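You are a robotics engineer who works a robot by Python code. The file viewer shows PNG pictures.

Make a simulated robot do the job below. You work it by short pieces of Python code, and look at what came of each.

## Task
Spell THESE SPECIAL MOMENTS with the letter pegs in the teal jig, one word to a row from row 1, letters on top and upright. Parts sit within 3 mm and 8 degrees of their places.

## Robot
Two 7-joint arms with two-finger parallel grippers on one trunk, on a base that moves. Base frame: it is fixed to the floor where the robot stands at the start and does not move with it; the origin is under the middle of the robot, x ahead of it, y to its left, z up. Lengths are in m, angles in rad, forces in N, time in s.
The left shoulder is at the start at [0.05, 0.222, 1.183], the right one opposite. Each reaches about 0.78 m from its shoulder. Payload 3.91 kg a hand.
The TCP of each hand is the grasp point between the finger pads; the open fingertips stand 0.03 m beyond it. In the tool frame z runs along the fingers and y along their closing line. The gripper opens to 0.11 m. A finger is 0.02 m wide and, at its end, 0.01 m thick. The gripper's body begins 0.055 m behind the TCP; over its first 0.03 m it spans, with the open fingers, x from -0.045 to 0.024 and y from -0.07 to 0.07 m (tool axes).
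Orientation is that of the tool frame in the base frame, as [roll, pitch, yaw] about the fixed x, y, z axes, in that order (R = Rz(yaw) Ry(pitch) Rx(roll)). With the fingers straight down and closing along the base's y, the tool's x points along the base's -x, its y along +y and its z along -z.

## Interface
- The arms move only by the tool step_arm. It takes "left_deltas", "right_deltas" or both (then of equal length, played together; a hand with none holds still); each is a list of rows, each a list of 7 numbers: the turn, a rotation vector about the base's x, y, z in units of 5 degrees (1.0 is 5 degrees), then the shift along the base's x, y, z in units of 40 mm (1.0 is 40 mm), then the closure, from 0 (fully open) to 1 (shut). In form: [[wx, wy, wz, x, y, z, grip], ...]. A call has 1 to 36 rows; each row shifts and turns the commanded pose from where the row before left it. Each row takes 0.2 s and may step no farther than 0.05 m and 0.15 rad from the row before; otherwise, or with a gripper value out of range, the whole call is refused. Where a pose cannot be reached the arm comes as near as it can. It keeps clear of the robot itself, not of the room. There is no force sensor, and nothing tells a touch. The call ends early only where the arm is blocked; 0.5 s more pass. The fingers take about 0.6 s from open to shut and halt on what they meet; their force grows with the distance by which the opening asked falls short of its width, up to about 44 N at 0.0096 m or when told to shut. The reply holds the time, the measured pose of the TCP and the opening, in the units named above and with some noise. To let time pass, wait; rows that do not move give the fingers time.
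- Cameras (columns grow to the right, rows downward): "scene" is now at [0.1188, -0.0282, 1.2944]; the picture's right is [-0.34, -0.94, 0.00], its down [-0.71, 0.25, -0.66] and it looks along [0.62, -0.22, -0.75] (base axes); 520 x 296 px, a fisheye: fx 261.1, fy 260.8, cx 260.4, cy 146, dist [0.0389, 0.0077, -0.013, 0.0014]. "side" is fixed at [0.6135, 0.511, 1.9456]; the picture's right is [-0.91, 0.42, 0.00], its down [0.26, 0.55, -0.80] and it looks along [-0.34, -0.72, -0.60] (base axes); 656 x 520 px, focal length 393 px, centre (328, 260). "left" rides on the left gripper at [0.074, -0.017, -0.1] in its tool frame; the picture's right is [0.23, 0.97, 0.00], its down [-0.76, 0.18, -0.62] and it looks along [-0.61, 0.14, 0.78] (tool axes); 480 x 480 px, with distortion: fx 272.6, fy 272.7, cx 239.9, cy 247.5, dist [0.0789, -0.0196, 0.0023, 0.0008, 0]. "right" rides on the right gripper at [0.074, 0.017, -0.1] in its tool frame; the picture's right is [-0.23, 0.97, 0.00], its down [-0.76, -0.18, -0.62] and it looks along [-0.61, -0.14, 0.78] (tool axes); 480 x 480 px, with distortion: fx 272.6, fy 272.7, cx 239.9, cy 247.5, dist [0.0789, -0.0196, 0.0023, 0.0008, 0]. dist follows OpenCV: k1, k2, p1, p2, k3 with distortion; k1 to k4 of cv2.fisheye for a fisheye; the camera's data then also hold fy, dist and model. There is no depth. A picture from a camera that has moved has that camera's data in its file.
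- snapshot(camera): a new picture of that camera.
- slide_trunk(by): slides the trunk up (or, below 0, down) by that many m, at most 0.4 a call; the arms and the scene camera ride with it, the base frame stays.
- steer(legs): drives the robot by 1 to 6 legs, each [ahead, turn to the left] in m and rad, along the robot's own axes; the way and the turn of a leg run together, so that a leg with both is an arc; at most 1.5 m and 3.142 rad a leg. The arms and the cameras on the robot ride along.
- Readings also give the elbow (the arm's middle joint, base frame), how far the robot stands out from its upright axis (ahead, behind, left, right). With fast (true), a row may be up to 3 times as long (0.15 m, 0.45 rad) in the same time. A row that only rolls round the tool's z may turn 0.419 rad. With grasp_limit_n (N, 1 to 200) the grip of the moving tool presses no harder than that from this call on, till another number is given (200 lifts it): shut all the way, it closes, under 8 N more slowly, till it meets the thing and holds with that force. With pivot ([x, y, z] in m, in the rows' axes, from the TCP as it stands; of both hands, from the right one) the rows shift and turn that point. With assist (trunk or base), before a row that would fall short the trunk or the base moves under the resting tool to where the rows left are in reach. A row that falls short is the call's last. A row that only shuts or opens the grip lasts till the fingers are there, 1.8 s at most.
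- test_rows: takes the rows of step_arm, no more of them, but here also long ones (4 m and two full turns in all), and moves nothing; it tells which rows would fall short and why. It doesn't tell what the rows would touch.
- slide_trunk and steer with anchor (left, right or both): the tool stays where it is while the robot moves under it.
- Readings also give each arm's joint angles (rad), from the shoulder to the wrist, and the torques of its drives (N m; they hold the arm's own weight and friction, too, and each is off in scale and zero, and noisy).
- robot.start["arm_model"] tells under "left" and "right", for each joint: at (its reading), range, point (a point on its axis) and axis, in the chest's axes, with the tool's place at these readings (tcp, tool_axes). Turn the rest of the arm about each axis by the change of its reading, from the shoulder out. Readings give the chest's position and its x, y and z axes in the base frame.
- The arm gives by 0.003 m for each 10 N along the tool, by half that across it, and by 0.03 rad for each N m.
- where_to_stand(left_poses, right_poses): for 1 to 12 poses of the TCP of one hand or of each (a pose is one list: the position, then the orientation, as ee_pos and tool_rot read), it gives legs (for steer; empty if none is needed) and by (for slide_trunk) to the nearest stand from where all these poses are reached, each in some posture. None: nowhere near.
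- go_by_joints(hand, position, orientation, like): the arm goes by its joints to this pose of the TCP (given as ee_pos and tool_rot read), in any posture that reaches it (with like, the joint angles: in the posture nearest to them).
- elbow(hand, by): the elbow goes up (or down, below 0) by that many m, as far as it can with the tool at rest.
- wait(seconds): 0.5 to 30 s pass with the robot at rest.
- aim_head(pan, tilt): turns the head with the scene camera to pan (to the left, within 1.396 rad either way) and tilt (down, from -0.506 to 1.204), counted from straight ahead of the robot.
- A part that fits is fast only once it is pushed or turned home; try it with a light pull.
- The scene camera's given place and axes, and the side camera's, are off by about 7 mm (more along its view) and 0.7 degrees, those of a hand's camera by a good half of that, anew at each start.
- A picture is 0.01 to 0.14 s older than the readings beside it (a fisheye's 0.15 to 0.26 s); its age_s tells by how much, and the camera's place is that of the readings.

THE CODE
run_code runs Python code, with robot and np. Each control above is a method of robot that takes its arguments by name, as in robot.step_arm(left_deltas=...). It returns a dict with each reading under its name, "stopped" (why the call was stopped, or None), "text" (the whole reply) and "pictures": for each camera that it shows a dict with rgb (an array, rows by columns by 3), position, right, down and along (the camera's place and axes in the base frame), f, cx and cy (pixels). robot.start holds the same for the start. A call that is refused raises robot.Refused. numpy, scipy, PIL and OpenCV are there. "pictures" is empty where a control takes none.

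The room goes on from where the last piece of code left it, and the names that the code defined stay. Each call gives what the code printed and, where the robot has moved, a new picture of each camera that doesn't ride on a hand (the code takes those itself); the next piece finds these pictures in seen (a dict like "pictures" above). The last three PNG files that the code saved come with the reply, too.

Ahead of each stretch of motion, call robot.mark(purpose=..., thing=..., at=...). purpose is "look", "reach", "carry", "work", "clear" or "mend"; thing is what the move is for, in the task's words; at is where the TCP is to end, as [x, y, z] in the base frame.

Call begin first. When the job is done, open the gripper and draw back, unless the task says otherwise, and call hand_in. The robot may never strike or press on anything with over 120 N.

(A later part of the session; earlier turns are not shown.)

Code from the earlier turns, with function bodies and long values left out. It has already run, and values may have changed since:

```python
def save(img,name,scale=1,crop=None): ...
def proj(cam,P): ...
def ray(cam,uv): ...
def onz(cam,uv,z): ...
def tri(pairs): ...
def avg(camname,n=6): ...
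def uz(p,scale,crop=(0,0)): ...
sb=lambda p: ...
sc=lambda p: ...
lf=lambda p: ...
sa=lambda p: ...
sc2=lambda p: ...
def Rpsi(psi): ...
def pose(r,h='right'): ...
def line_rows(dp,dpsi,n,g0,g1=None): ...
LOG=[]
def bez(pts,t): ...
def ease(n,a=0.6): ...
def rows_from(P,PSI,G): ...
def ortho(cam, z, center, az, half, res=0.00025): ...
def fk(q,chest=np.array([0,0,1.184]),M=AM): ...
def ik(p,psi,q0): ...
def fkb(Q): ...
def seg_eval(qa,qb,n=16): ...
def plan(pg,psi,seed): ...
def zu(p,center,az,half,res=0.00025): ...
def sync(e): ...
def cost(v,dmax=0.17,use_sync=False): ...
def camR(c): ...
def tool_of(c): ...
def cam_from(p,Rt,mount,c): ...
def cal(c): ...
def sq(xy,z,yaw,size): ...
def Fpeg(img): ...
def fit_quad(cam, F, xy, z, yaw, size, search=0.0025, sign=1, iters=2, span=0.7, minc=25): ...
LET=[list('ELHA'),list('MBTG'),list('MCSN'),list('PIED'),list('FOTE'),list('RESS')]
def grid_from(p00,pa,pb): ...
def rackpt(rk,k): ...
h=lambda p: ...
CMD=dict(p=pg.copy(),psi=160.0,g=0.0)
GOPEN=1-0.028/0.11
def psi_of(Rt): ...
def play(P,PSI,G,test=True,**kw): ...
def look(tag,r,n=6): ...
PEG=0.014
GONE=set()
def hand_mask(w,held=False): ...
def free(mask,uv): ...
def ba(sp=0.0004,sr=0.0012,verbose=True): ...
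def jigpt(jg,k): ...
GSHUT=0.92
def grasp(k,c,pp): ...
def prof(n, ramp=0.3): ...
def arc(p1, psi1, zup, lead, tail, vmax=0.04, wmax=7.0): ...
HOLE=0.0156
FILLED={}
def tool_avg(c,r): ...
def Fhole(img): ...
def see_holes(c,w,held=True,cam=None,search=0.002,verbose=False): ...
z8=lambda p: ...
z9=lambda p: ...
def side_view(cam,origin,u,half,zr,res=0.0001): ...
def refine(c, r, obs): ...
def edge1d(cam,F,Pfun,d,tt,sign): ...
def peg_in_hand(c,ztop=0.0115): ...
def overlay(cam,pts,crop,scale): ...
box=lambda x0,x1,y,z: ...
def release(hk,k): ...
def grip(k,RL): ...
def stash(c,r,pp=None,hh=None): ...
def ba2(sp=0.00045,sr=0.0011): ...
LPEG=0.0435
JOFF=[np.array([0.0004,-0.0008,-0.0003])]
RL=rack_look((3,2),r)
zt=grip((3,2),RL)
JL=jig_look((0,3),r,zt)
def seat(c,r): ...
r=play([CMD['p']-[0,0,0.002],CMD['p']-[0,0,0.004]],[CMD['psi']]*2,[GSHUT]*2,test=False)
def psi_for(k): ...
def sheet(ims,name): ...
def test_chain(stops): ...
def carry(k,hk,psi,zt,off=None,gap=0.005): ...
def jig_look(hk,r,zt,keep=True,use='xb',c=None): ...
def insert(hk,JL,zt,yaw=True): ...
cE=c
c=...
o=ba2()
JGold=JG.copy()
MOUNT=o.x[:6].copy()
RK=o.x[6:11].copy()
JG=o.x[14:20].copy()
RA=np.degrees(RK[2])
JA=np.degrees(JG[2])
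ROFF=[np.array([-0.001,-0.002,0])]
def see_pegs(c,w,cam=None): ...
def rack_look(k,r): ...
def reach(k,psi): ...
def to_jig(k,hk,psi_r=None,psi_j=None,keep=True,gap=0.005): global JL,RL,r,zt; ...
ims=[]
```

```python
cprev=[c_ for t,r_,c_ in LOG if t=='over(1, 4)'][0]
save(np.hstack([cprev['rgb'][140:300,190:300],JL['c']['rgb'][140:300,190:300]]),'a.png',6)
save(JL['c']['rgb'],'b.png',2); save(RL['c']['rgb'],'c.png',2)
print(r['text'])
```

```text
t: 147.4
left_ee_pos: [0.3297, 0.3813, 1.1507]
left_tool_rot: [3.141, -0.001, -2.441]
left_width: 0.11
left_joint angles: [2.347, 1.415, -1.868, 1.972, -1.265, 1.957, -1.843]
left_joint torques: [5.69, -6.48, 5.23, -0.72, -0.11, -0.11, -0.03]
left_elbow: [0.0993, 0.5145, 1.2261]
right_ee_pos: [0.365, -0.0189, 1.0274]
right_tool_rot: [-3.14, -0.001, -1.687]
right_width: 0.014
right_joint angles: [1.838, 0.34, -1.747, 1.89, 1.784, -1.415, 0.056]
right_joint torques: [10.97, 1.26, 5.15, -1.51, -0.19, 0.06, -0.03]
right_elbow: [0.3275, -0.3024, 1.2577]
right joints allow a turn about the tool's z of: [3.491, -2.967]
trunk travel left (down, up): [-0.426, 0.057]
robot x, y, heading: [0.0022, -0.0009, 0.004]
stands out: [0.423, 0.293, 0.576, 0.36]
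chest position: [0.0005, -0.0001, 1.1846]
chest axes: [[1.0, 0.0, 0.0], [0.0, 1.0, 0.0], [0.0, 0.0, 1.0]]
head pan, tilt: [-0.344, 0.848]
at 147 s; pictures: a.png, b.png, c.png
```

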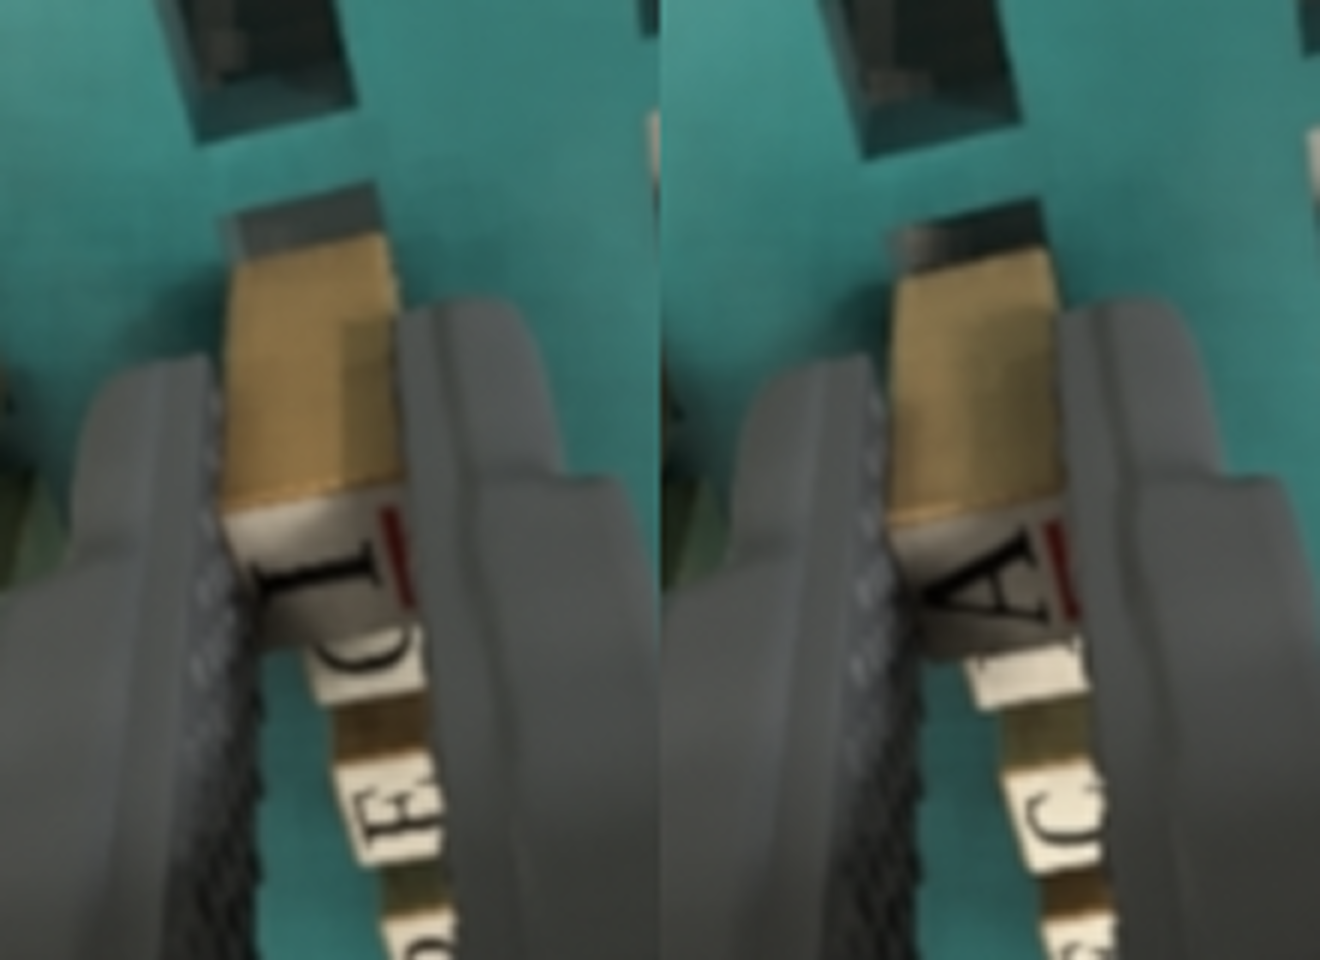

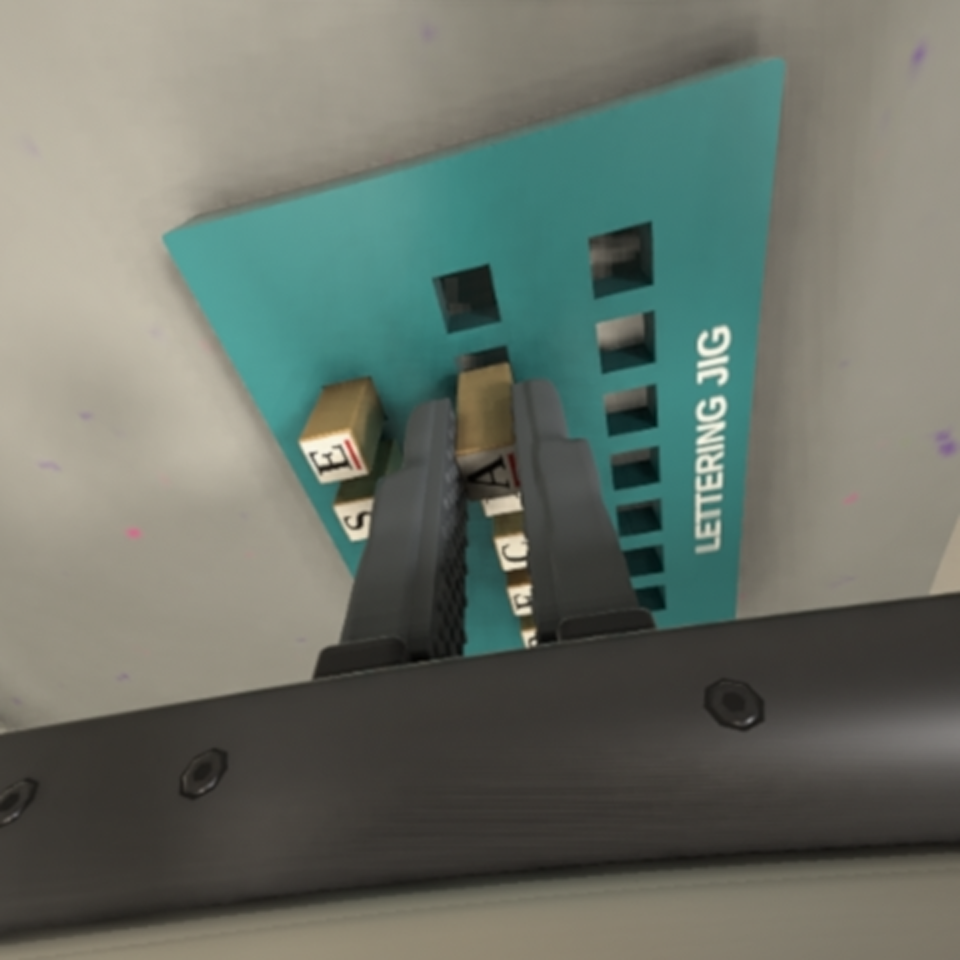

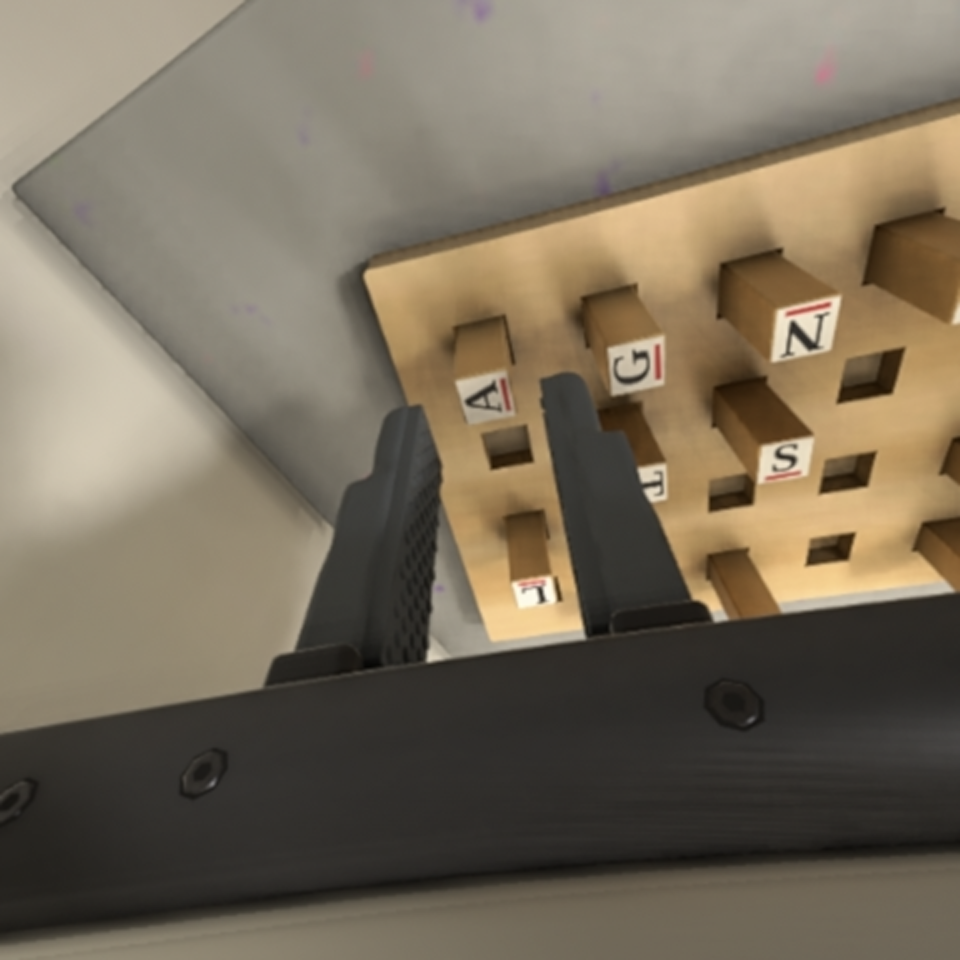

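```python
def peg_in_hand(c,ztop=0.0115):
    ct=cam_from(np.zeros(3),np.eye(3),MOUNT,c); f=c['rgb'].astype(float); F=f[...,0]-f[...,2]
    d=np.arange(-0.0045,0.0045,0.00005)
    xt,ctp=edge1d(ct,F/(f.sum(2)+30)*200,lambda t,x:[0.007+x,t,ztop],d,np.linspace(-0.005,0.001,11),1)
    d=xt+0.0006+np.arange(-0.002,0.002,0.00005)
    xb,cb=edge1d(ct,np.maximum(F,0),lambda t,x:[0.007+x,t,ztop+0.042],d,np.linspace(-0.0045,0.004,13),-1)
    d2=np.arange(-0.002,0.002,0.00005); zz=np.linspace(ztop+0.031,ztop+0.039,9)
    yl,cl=edge1d(ct,np.maximum(F,0),lambda t,x:[0.007+xb,-0.007+x,t],d2,zz,1)
    return dict(xb=xb,xt=xt,yl=yl,con=(round(cb),round(ctp),round(cl)))
for t,r_,c_ in LOG:
    if t.startswith('over('): print(t,{k:(round(float(v)*1000,2) if k!='con' else v) for k,v in peg_in_hand(c_,0.012).items()})
JL=jig_look((1,5),r,zt,keep=False,c=JL['c'])
assert -0.0003<JL['pih']['xb']-JL['pih']['xt']<0.0015
c=insert((1,5),JL,zt); cA=c; release((1,5),(0,3))
to_jig((0,1),(1,6),psi_r=RA,psi_j=JA-90,keep=False,gap=0.017)
save(JL['c']['rgb'],'a.png',2); sheet([cA['rgb'][:330,140:340],RL['c']['rgb'][:340,60:420],JL['c']['rgb'][110:290,185:305]],'b.png')
```

```text
over(0, 2) {'xb': 0.55, 'xt': -0.13, 'yl': 0.29, 'con': (34, 19, 38)}
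over(0, 3) {'xb': 0.86, 'xt': 0.39, 'yl': -0.02, 'con': (39, 24, 41)}
over(0, 4) {'xb': -1.04, 'xt': -1.51, 'yl': -0.15, 'con': (37, 18, 45)}
over(0, 5) {'xb': 0.93, 'xt': 0.91, 'yl': 0.24, 'con': (14, 21, 26)}
over(1, 0) {'xb': 0.64, 'xt': 0.38, 'yl': 0.09, 'con': (19, 22, 27)}
over(1, 1) {'xb': 0.83, 'xt': 0.4, 'yl': 0.15, 'con': (28, 18, 31)}
over(1, 2) {'xb': 0.28, 'xt': -0.81, 'yl': -0.01, 'con': (31, 24, 34)}
over(1, 3) {'xb': 1.26, 'xt': 0.91, 'yl': -0.0, 'con': (30, 20, 37)}
over(1, 4) {'xb': -0.83, 'xt': -1.39, 'yl': -0.19, 'con': (35, 23, 42)}
over(1, 5) {'xb': -2.33, 'xt': -2.91, 'yl': -0.15, 'con': (34, 16, 43)}
 holes 4 fit [ 0.04 -0.35 -0.3   0.    0.02 -1.02] rms 0.08 peg {'xb': -2.31, 'xt': -2.86, 'yl': -0.15, 'con': (34, 16, 43)} hole-tip [ 0.31 -0.95 -6.1 ] psi 83.31 off [-1.64 -0.89  1.1 ]
 in: peg top z 0.9954 above cmd mm 1.85 slip 0.03 torques [10.85, 0.49, 4.9, -1.47, -0.09, 0.0, -0.06] t 148.7
preL t 154.1 tool [ 0.5554 -0.444   1.0354] err mm [-1.14 -1.15  1.23] rot err mrad [ 0.5  0.  -1.3] read [-1.4  1.6 -1.1] w 0.0277 q [1.792, 0.803, -1.895, 0.827, 1.794, -1.555, 0.37]
 pegs MBTGS fit [-0.03 -0.35 -0.05 -0.01  0.02 -0.05] rms 0.08 target-grid [0. 0. 0.] target in tool [-0.7   1.11 41.64] psi -21.32
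 rack off [-1.85 -0.73  0.64]
 grip w 0.0137 ztop 11.98 t 155.6
over(1, 6) t 160.0 tool [ 0.3646 -0.0434  1.0387] err mm [-0.63 -2.69  0.78] rot err mrad [ 2.6 -2.5 -1.7] read [-1.7  0.8 -1.3] w 0.0137 q [2.231, 0.291, -2.129, 1.943, 2.1, -1.084, 3.019]
 holes 4 fit [-0.05 -0.6  -0.17  0.04 -0.03  1.82] rms 0.03 peg {'xb': 0.85, 'xt': 0.54, 'yl': 0.24, 'con': (20, 19, 30)} hole-tip [ -0.51   1.05 -16.99] psi -96.42 off [-1.54 -2.91 -0.02]
at 160 s; pictures: scene, side, a.png, b.png
```

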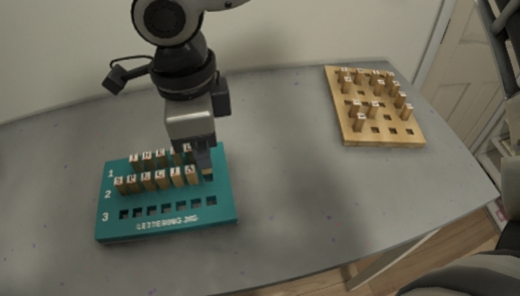

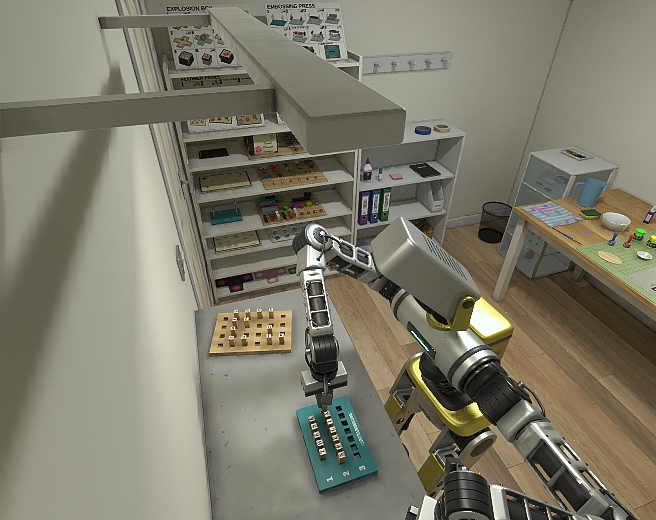

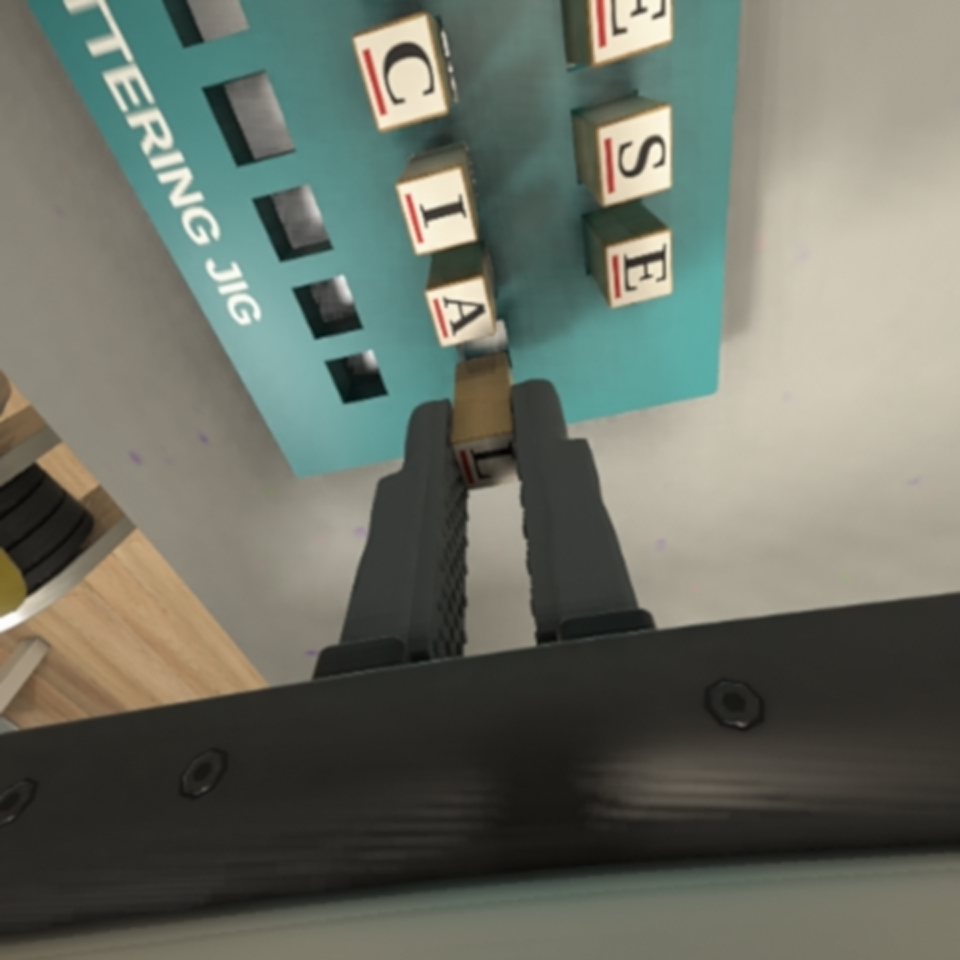

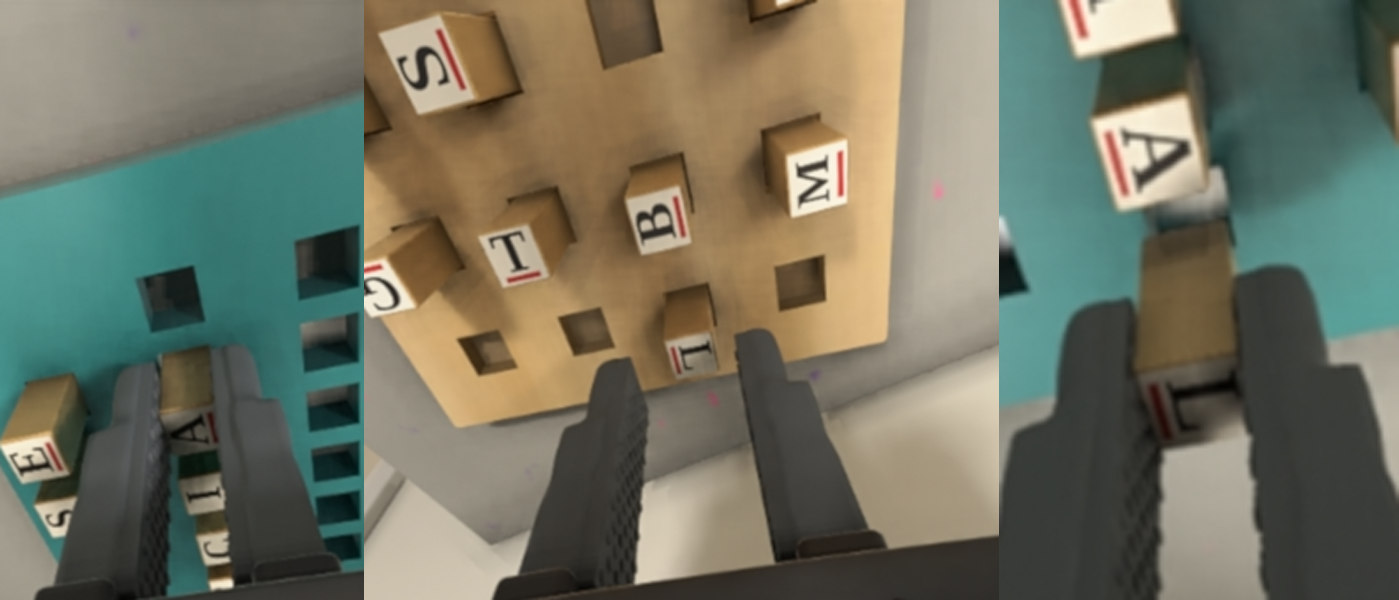

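```python
def sane(JL):
    assert -0.0004<JL['pih']['xb']-JL['pih']['xt']<0.0016,'peg measure odd'
    assert len(JL['hh'])>=2,'too few holes'
ims=[]
c=insert((1,6),JL,zt,yaw=False); ims.append(c['rgb'][:330,140:340]); release((1,6),(0,1))
for k,hk in (((2,0),(2,0)),((4,1),(2,1))):
    to_jig(k,hk); sane(JL); c=insert(hk,JL,zt); ims+=[RL['c']['rgb'][60:300,180:300],c['rgb'][:330,100:340]]
    if hk!=(2,1): release(hk,k)
sheet(ims,'a.png')
```

```text
in: peg top z 0.9951 above cmd mm 0.35 slip 0.18 torques [10.43, 1.21, 3.71, -2.47, -0.13, 0.31, -0.02] t 161.6
preM t 165.7 tool [ 0.4974 -0.379   1.0363] err mm [ 0.83 -2.25  2.17] rot err mrad [ 1.6 -2.9  1.3] read [-2.3  0.8 -1.5] w 0.028 q [2.018, 0.969, -2.11, 1.4, 1.845, -1.452, 0.716]
 pegs MMSN fit [-0.07  0.12 -0.8  -0.3   0.23  0.92] rms 0.1 target-grid [-0.02 -0.08  0.  ] target in tool [ 1.24  1.35 41.61] psi -21.07
 rack off [-0.38 -1.74  0.61]
 grip w 0.0138 ztop 11.68 t 167.2
over(2, 0) t 172.6 tool [0.3347 0.1009 1.0242] err mm [-3.69 -0.23 -1.39] rot err mrad [-0.5 -0.6 -0.5] read [-0.2 -0.3  1.4] w 0.0138 q [1.904, -0.075, -1.78, 1.623, 1.899, -1.333, 0.164]
 holes 3 fit [ 0.88  0.38 -0.2  -0.01 -0.01  0.68] rms 0.03 peg {'xb': -0.5, 'xt': -0.81, 'yl': -0.09, 'con': (25, 19, 31)} hole-tip [ 1.63 -1.54 -4.12] psi 83.65 off [-2.92 -0.   -0.88]
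 in: peg top z 0.9962 above cmd mm 0.6 slip 0.01 torques [10.3, 2.77, 4.3, -1.64, -0.21, -0.73, -0.05] t 173.9
preO t 178.6 tool [ 0.4054 -0.3853  1.0353] err mm [-2.14 -0.98  1.13] rot err mrad [ 2.7  1.  -2.6] read [-1.1  0.3 -0.8] w 0.0276 q [1.869, 1.309, -1.787, 1.812, 1.663, -1.623, -2.274]
 pegs DOE fit [ 0.11  0.22 -0.02 -0.    0.08  0.73] rms 0.03 target-grid [0.   0.02 0.  ] target in tool [ 1.7  -0.59 41.72] psi 158.74
 rack off [-2.56 -0.58  0.72]
 grip w 0.0139 ztop 11.71 t 180.0
over(2, 1) t 184.4 tool [0.3362 0.0759 1.0278] err mm [-1.22 -1.41  2.15] rot err mrad [ 3.9  1.2 -4.1] read [-1.6  0.1 -1.8] w 0.0139 q [1.929, 0.009, -1.794, 1.714, 1.906, -1.312, 0.162]
 holes 3 fit [ 0.28 -0.32 -0.32  0.01 -0.01  1.87] rms 0.02 peg {'xb': -0.09, 'xt': -0.32, 'yl': -0.03, 'con': (29, 22, 31)} hole-tip [-1.06  1.21 -5.96] psi 83.56 off [-1.74 -1.7   0.96]
 in: peg top z 0.9951 above cmd mm 1.35 slip 0.01 torques [10.28, 1.17, 4.44, -1.37, 0.04, 0.31, -0.02] t 185.7
at 186 s; pictures: scene, side, a.png
```

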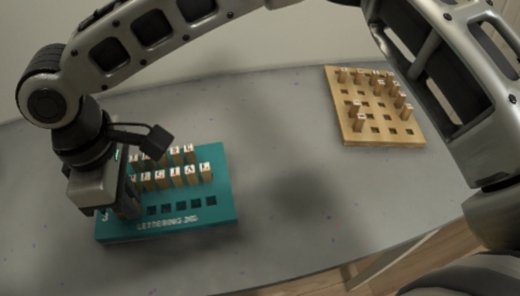

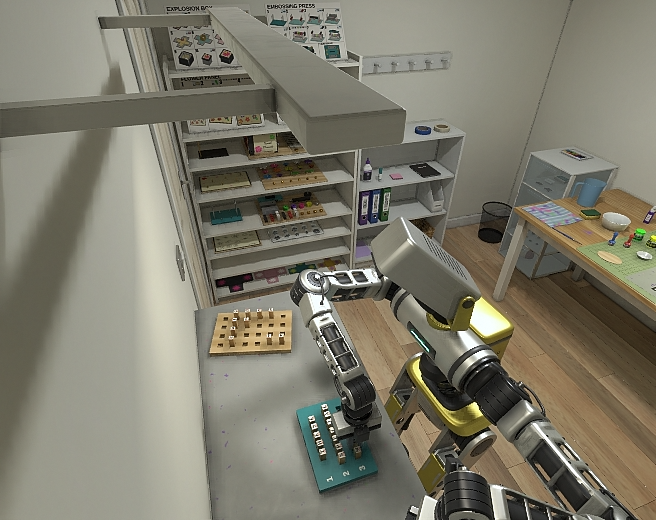

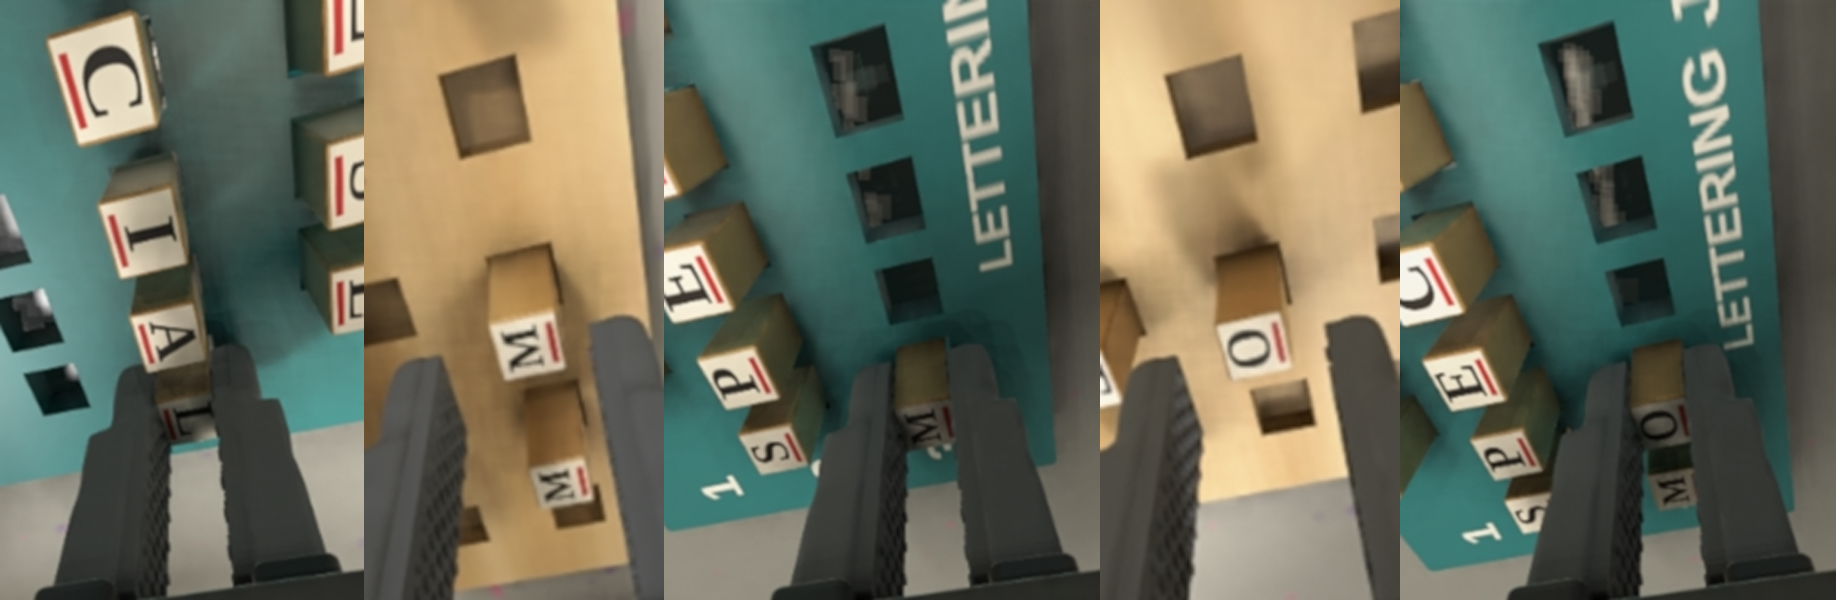

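```python
def to_jig(k,hk,psi_r=None,psi_j=None,keep=True,gap=0.005):
    global RL,JL,zt,r
    r=reach(k,psi_for(k) if psi_r is None else psi_r)
    RL=rack_look(k,r); stash(RL['c'],r,pp=RL['pp']); print(' rack off',(ROFF[-1]*1000).round(2))
    assert np.abs((RL['tgt']-RL['p'])[:2]).max()<0.005
    zt=grip(k,RL)
    r=carry(k,hk,JA+90 if psi_j is None else psi_j,zt,off=np.mean(JOFF[-4:],0)*[1,1,0],gap=gap)
    JL=jig_look(hk,r,zt,keep); stash(JL['c'],r,hh=JL['hh'])
ims=[]; release((2,1),(4,1))
for k,hk in (((1,0),(2,2)),((4,3),(2,3)),((2,3),(2,4))):
    to_jig(k,hk); sane(JL); c=insert(hk,JL,zt); ims+=[RL['c']['rgb'][60:300,180:300],c['rgb'][:330,140:340]]
    if hk!=(2,4): release(hk,k)
sheet(ims,'a.png'); save(JL['c']['rgb'],'b.png',2)
```

```text
preM t 191.1 tool [ 0.5322 -0.3918  1.035 ] err mm [-2.29 -1.77  0.83] rot err mrad [2.3 0.3 4.8] read [-1.1 -0.4 -0.3] w 0.0279 q [1.955, 0.85, -2.119, 1.155, 1.906, -1.447, 0.581]
 pegs MTGS fit [ 0.55  0.48 -0.6   0.07 -0.18  0.94] rms 0.05 target-grid [0.02 0.04 0.  ] target in tool [-0.5   0.59 41.1 ] psi -20.91
 rack off [-2.29 -1.49  0.1 ]
 grip w 0.014 ztop 12.3 t 192.6
over(2, 2) t 198.1 tool [0.3308 0.0543 1.0258] err mm [-3.17 -0.71 -0.35] rot err mrad [ 3.7 -2.9 -2.1] read [0.3 1.  1.2] w 0.0139 q [1.958, 0.073, -1.822, 1.803, 1.908, -1.278, 0.175]
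 holes 2 fit [-0.04 -0.05 -0.2  -0.    0.    0.25] rms 0.03 peg {'xb': 0.67, 'xt': -0.44, 'yl': -0.05, 'con': (34, 19, 36)} hole-tip [ 1.05 -0.02 -5.03] psi 83.55 off [-3.03 -0.24  0.03]
 in: peg top z 0.9947 above cmd mm 0.06 slip -0.03 torques [10.65, 1.74, 4.88, -1.86, -0.26, 0.05, -0.02] t 199.3
preE t 204.8 tool [ 0.3773 -0.4596  1.0354] err mm [-2.28 -1.44  1.23] rot err mrad [ 4.1  0.8 -4.7] read [-2.   0.4 -0.5] w 0.0277 q [2.206, 1.471, -2.115, 1.754, 1.648, -1.644, 0.642]
 pegs NDE fit [ 0.09 -0.05  0.3  -0.07 -0.18 -3.02] rms 0.02 target-grid [ 0.01 -0.01  0.  ] target in tool [-1.34  0.39 42.29] psi -21.64
 rack off [-3.17 -1.29  1.29]
 grip w 0.0137 ztop 11.37 t 206.2
over(2, 3) t 211.7 tool [0.3294 0.0309 1.0262] err mm [-2.41 -1.38  0.89] rot err mrad [-0.8  3.5  0.7] read [-0.7 -0.1  0.3] w 0.0137 q [1.929, 0.157, -1.796, 1.878, 1.869, -1.316, 0.183]
 holes 2 fit [-0.52 -0.12 -0.36 -0.01  0.01 -0.01] rms 0.05 peg {'xb': -0.4, 'xt': -0.89, 'yl': -0.2, 'con': (34, 21, 38)} hole-tip [ 1.01  0.46 -5.71] psi 83.64 off [-3.29 -1.55  0.71]
 in: peg top z 0.9953 above cmd mm 1.26 slip -0.02 torques [10.6, 2.2, 4.56, -2.05, -0.54, -0.06, 0.01] t 213.0
preN t 217.9 tool [ 0.4524 -0.4873  1.0357] err mm [-2.61 -0.05  1.51] rot err mrad [ 3.6  4.8 -4.1] read [ 0.6 -0.4 -0.3] w 0.0279 q [1.876, 1.223, -1.848, 1.333, 1.67, -1.609, -2.672]
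 pegs BTGND fit [-0.22 -0.3  -0.13 -0.1   0.04  2.56] rms 0.05 target-grid [-0.01  0.05  0.  ] target in tool [ 0.26  0.58 42.24] psi 158.71
 rack off [-2.5  -0.57  1.24]
 grip w 0.0142 ztop 12.09 t 219.4
over(2, 4) t 224.2 tool [0.3273 0.0078 1.0263] err mm [-2.35 -1.86  0.28] rot err mrad [ 0.8 -0.5 -2.4] read [ 0.9 -0.2  0.1] w 0.0141 q [1.948, 0.234, -1.813, 1.951, 1.866, -1.302, 0.175]
 holes 2 fit [-0.4   0.27 -0.2  -0.    0.    2.86] rms 0.03 peg {'xb': -1.02, 'xt': -2.25, 'yl': 0.05, 'con': (36, 16, 40)} hole-tip [-0.52 -0.24 -5.14] psi 83.72 off [-2.32 -1.68  0.14]
 in: peg top z 0.9946 above cmd mm 0.01 slip -0.02 torques [10.12, 1.12, 4.67, -1.82, -0.18, 0.06, -0.07] t 225.5
at 225 s; pictures: scene, side, a.png, b.png
```

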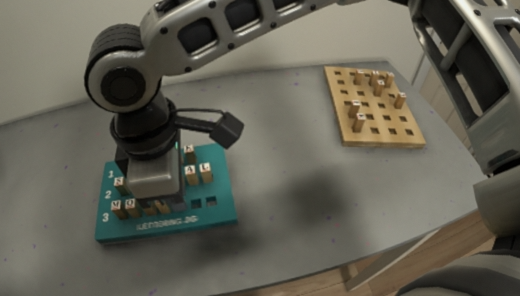

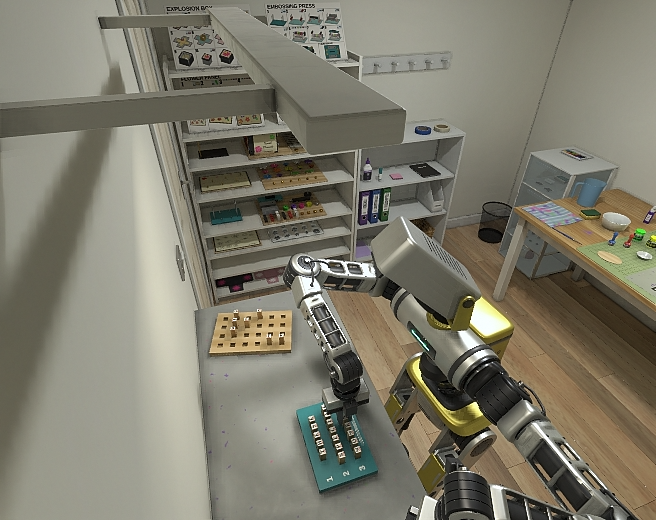

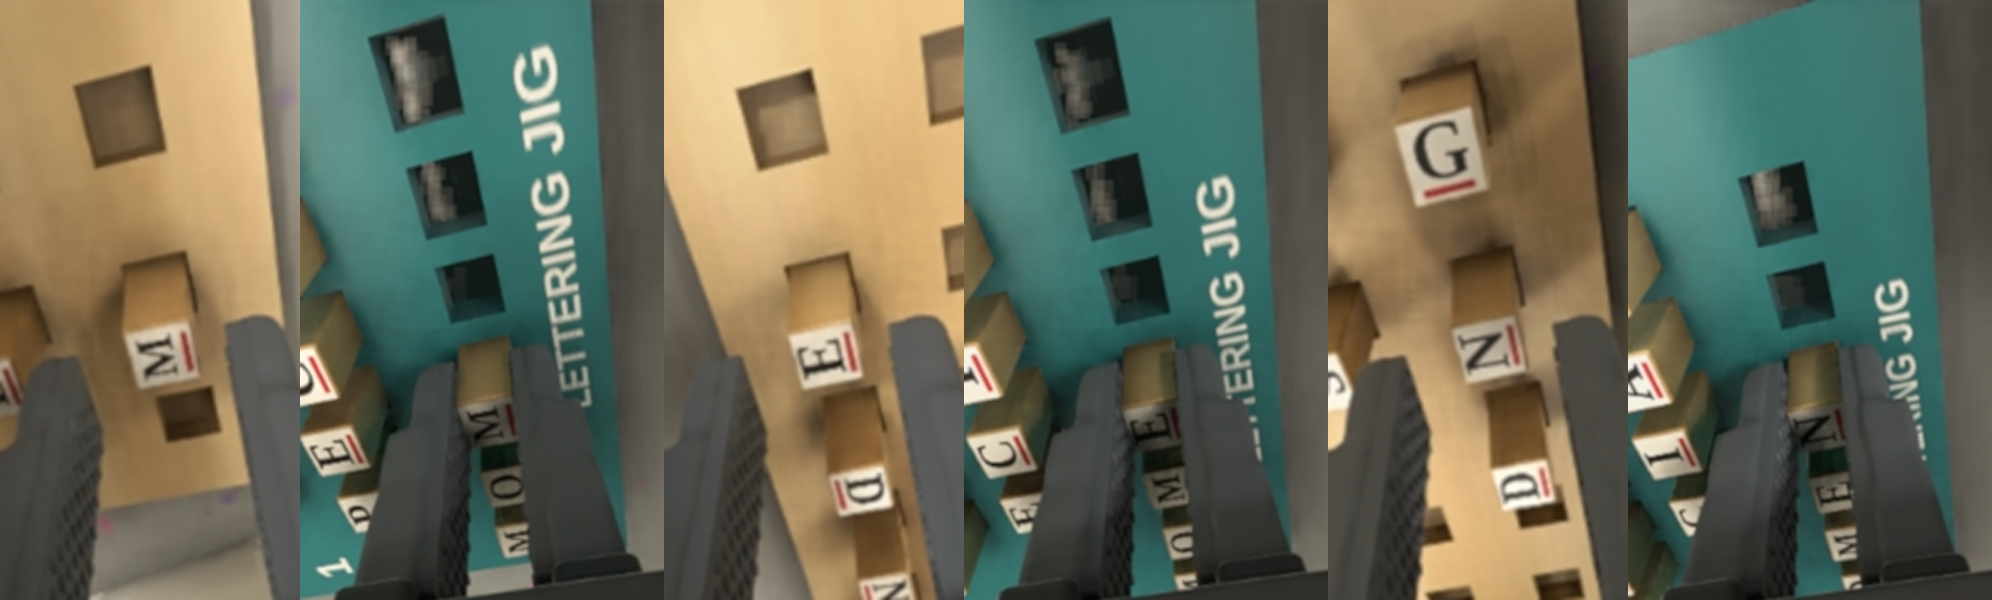

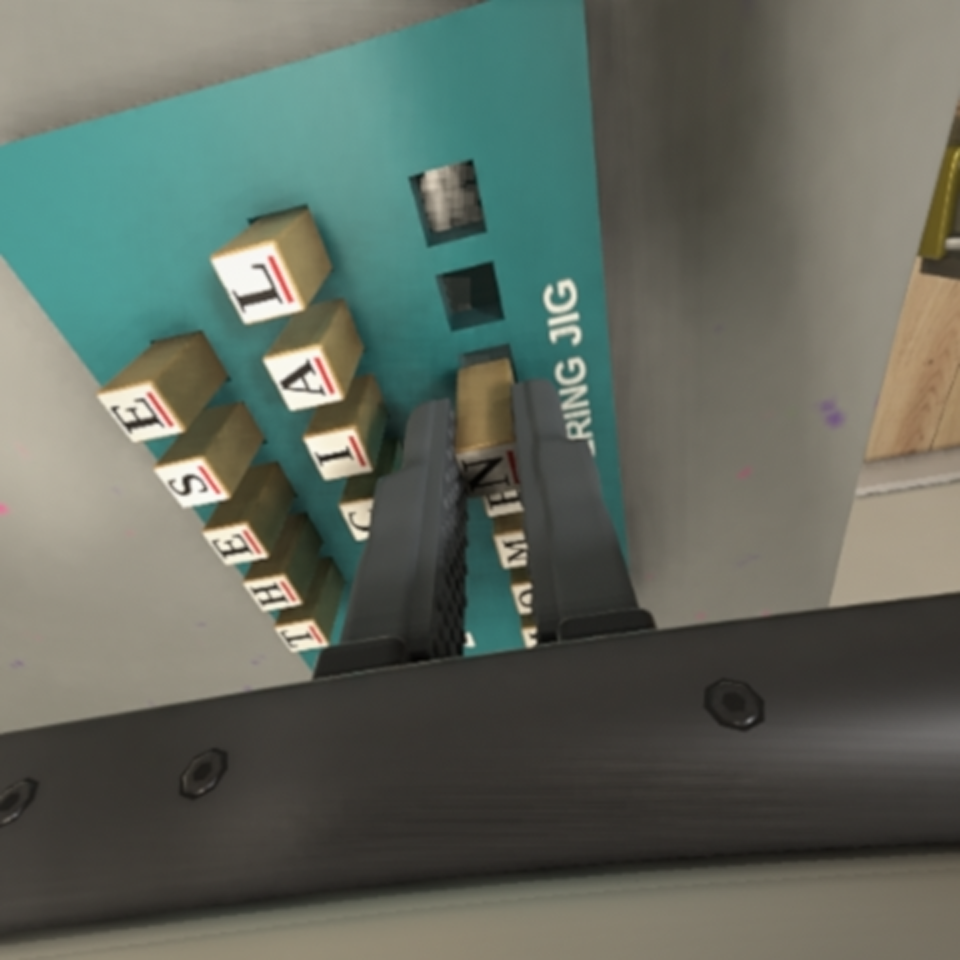

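```python
ZTOP=0.9952
def see_placed(c,cam,w=0.014,held=True,keys=None):
    F=Fpeg(c['rgb']); mask=hand_mask(w,held); out={}
    for hk in (keys or FILLED):
        P=np.r_[jigpt(JG,hk)[:2],ZTOP]
        if not free(mask,proj(cam,sq(P,P[2],JA,PEG+0.002))): continue
        o=fit_quad(cam,F,P[:2],P[2],JA,0.0133,search=0.0016)
        if o is None or o['con'][:,0].min()<15 or o['con'][:,1].max()>0.00018: continue
        out[hk]=o
    return out
pl=see_placed(JL['c'],JL['cam'])
for hk,o in pl.items(): print(hk,((o['xy']-jigpt(JG,hk)[:2])*1000).round(2),round(o['yaw']-JA,1),(o['size']*1000).round(1),o['con'][:,0].round())
MARK={hk:np.r_[o['xy'],ZTOP] for hk,o in pl.items() if hk in ((1,6),(1,5),(0,5))}
def jig_look(hk,r,zt,keep=True,c=None):
    c=look('over%s'%(hk,),r) if c is None else c
    pih=peg_in_hand(c,zt); p,Rt=tool_avg(c,r)
    for it in range(2):
        cam=cam_from(p,Rt,MOUNT,c); hh=see_holes(c,0.014,cam=cam,search=0.0025); pl=see_placed(c,cam,keys=list(MARK))
        p,Rt,dx,rms=refine(c,r,[(jigpt(JG,k),o['uvc']) for k,o in hh.items()]+[(MARK[k],o['uvc']) for k,o in pl.items()])
    tip=p+Rt@np.array([pih['xb'],0.5*np.clip(pih['yl'],-0.0006,0.0006),zt+LPEG]); d=jigpt(JG,hk)-tip
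    if keep: JOFF.append(p-CMD['p'])
    print(' holes',list(hh),'marks',list(pl),'fit',(dx*1000).round(2),'rms',round(rms,2),'peg',{k:(round(float(v)*1000,2) if k!='con' else v) for k,v in pih.items()},'hole-tip',(d*1000).round(2),'psi',round(psi_of(Rt),2),'off',((p-CMD['p'])*1000).round(2))
    return dict(c=c,hh=hh,pl=pl,p=p,Rt=Rt,d=d,pih=pih,rms=rms,cam=cam_from(p,Rt,MOUNT,c),r=r)
def show_hole(JL,hk,name):
    crop=np.array([185,110,305,270]); save(overlay(JL['c'],[(sq(jigpt(JG,hk),JG[5],JA,HOLE),(255,0,0))],crop,6),name)
print(psi_for((1,2)))
release((2,4),(2,3))
to_jig((1,2),(2,5))
show_hole(JL,(2,5),'a.png'); sheet([RL['c']['rgb'][:340,60:420],JL['c']['rgb'][:340,40:400]],'b.png')
```

```text
(0, 2) [-0.74  0.59] -0.4 [14.5 14.7] [ 54. 121. 132. 104.]
(0, 3) [0.24 0.69] -0.2 [14.5 14.4] [ 47. 122. 136. 117.]
(0, 4) [ 0.05 -0.24] 1.0 [14.4 14.5] [ 65. 148. 117. 132.]
(0, 5) [0.29 0.29] 0.1 [14.3 14.1] [ 50. 144. 125. 119.]
(1, 5) [-0.53  0.39] 0.8 [14.2 14.4] [156. 166. 133. 131.]
(1, 6) [-0.48  0.74] 0.8 [14.3 14.1] [147. 166. 121. 134.]
-111.20527693246527
Traceback (most recent call last):
  File "code43", line 29, in <module>
    to_jig((1,2),(2,5))
    ~~~~~~^^^^^^^^^^^^^
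  File "code42", line 4, in to_jig
    r=reach(k,psi_for(k) if psi_r is None else psi_r)
  File "code38", line 31, in reach
    return play(P,PSI,[GOPEN]*len(P))
  File "code18", line 9, in play
    t=robot.test_rows(right_deltas=rows)['text']
      ~~~~~~~~~~~~~~~^^^^^^^^^^^^^^^^^^^
Refused: the rows must be a list of 1 to 36 entries
at 226 s; pictures: scene, side
```

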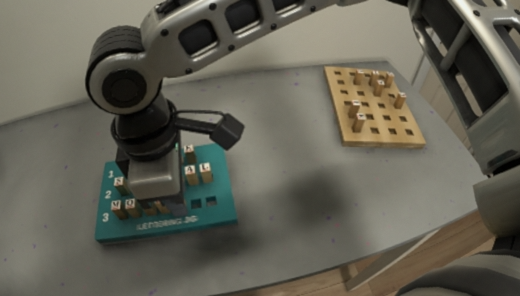

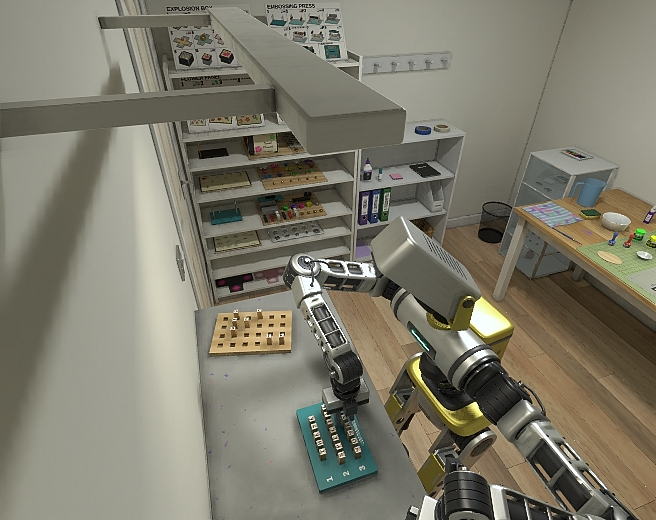

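```python
def arc(p1,psi1,zup,lead,tail,vmax=0.040,wmax=7.0):
    p0=CMD['p']; psi0=CMD['psi']; p1=np.array(p1,float); dist=np.linalg.norm((p1-p0)[:2])
    n=int(min(36-lead-tail,max(np.ceil(dist/vmax*1.28),np.ceil(abs(psi1-psi0)/wmax*1.28),5))); h=np.r_[np.zeros(lead),prof(n),np.ones(tail)]; N=len(h)
    nu=lead+2; nd=tail+2
    up=np.r_[prof(nu,0.45),np.ones(N-nu)]; dn=np.r_[np.zeros(N-nd),prof(nd,0.45)]
    z=p0[2]+(zup-p0[2])*up+(p1[2]-zup)*dn
    return [np.r_[p0[:2]+(p1-p0)[:2]*h[i],z[i]] for i in range(N)],list(psi0+(psi1-psi0)*h)
print(CMD,FILLED.keys())
to_jig((1,2),(2,5))
def show_hole(JL,hk,name):
    crop=np.array([185,110,305,270]); save(overlay(JL['cam'],[(sq(jigpt(JG,hk),JG[5],JA,HOLE),(255,0,0))],crop,6),name)
show_hole(JL,(2,5),'a.png'); sheet([RL['c']['rgb'][:340,60:420],JL['c']['rgb'][:340,40:400]],'b.png')
```

```text
{'p': array([0.3292, 0.0094, 1.0066]), 'psi': np.float64(83.52033164245651), 'g': 0.7454545454545454} dict_keys([(0, 1), (0, 2), (0, 3), (0, 4), (0, 5), (1, 0), (1, 1), (1, 2), (1, 3), (1, 4), (1, 5), (1, 6), (2, 0), (2, 1), (2, 2), (2, 3), (2, 4)])
preT t 233.7 tool [ 0.5055 -0.4669  1.0354] err mm [-1.16 -2.5   1.23] rot err mrad [0.6 0.4 0.7] read [-1.8  0.3 -1.6] w 0.0278 q [1.993, 0.99, -2.152, 1.124, 1.873, -1.473, 1.993]
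 pegs BT fit [-0.39  0.03 -0.19  0.03 -0.01  3.52] rms 0.02 target-grid [-0.01 -0.01  0.  ] target in tool [ 1.03 -0.65 41.25] psi -111.0
 rack off [-2.44 -2.31  0.25]
 grip w 0.0138 ztop 12.43 t 235.1
over(2, 5) t 242.7 tool [ 0.3253 -0.0134  1.0255] err mm [-1.74 -0.66 -0.78] rot err mrad [-2.6  2.7 -4.3] read [ 0.2  1.1 -0.3] w 0.0138 q [1.873, 0.323, -1.742, 2.012, 1.803, -1.389, 0.188]
 holes [(2, 6)] marks [(0, 5), (1, 6)] fit [ 0.02 -0.67  0.52 -0.14 -0.44  3.06] rms 0.05 peg {'xb': 0.2, 'xt': -0.3, 'yl': -0.03, 'con': (36, 18, 41)} hole-tip [-0.93 -0.2  -4.56] psi 83.56 off [-1.59 -0.78 -0.44]
at 243 s; pictures: scene, side, a.png, b.png
```

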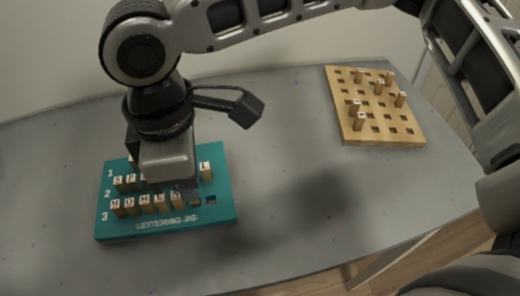

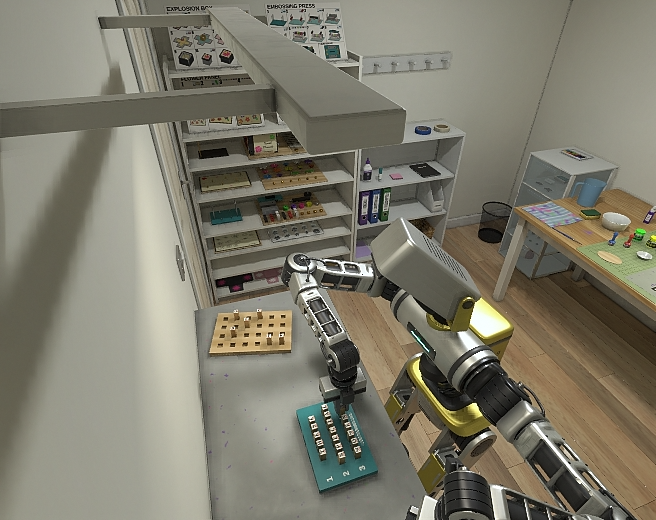

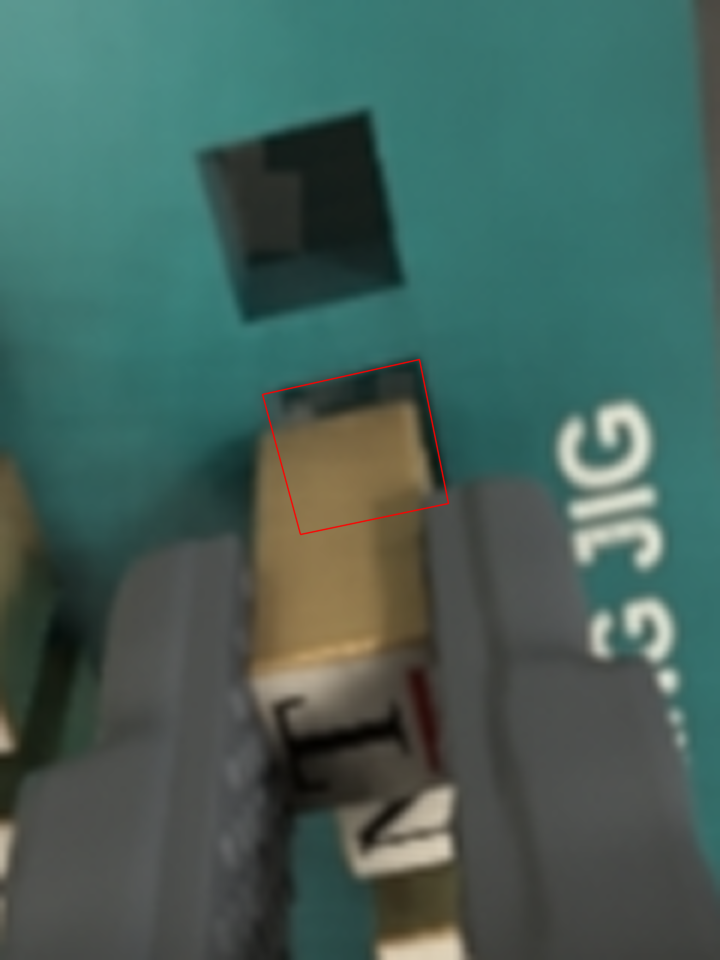

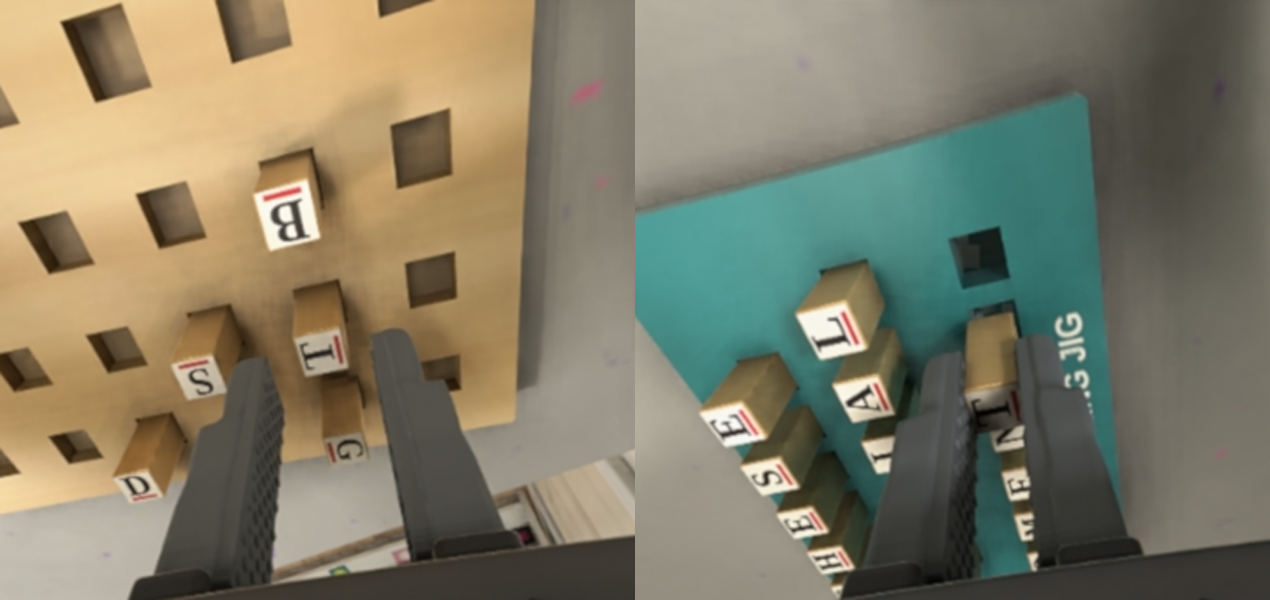

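```python
c=insert((2,5),JL,zt); cT=c; release((2,5),(1,2))
to_jig((2,2),(2,6))
show_hole(JL,(2,6),'a.png'); sheet([cT['rgb'][:330,140:340],RL['c']['rgb'][:340,60:420],JL['c']['rgb'][:340,40:400]],'b.png')
```

```text
in: peg top z 0.9961 above cmd mm 0.97 slip 0.01 torques [10.04, 0.7, 4.74, -1.5, -0.22, 0.12, -0.02] t 244.0
preS t 249.5 tool [ 0.4692 -0.4508  1.0348] err mm [-0.22 -1.14  0.61] rot err mrad [-0.4  0.9 -2.7] read [ 0.1  1.6 -1.4] w 0.028 q [1.927, 1.15, -1.943, 1.372, 1.721, -1.557, 0.565]
 pegs SD fit [-0.11 -0.85 -0.2  -0.   -0.    1.92] rms 0.01 target-grid [0.01 0.   0.  ] target in tool [ 2.1  -1.07 40.73] psi -21.21
 rack off [-0.29 -1.17 -0.27]
 grip w 0.014 ztop 12.51 t 250.9
over(2, 6) t 256.2 tool [ 0.3253 -0.0366  1.0293] err mm [ 0.88 -0.79  2.85] rot err mrad [-1.  -1.  -1.1] read [-0.8  0.3 -1.4] w 0.014 q [1.873, 0.407, -1.742, 2.072, 1.791, -1.396, 0.166]
 holes [] marks [(0, 5)] fit [-0.6  -0.05 -0.02 -0.    0.01  0.05] rms 0.0 peg {'xb': -0.26, 'xt': -0.48, 'yl': -0.17, 'con': (39, 23, 41)} hole-tip [-2.66 -0.57 -7.15] psi 83.48 off [-0.12 -0.7   2.15]
at 256 s; pictures: scene, side, a.png, b.png
```

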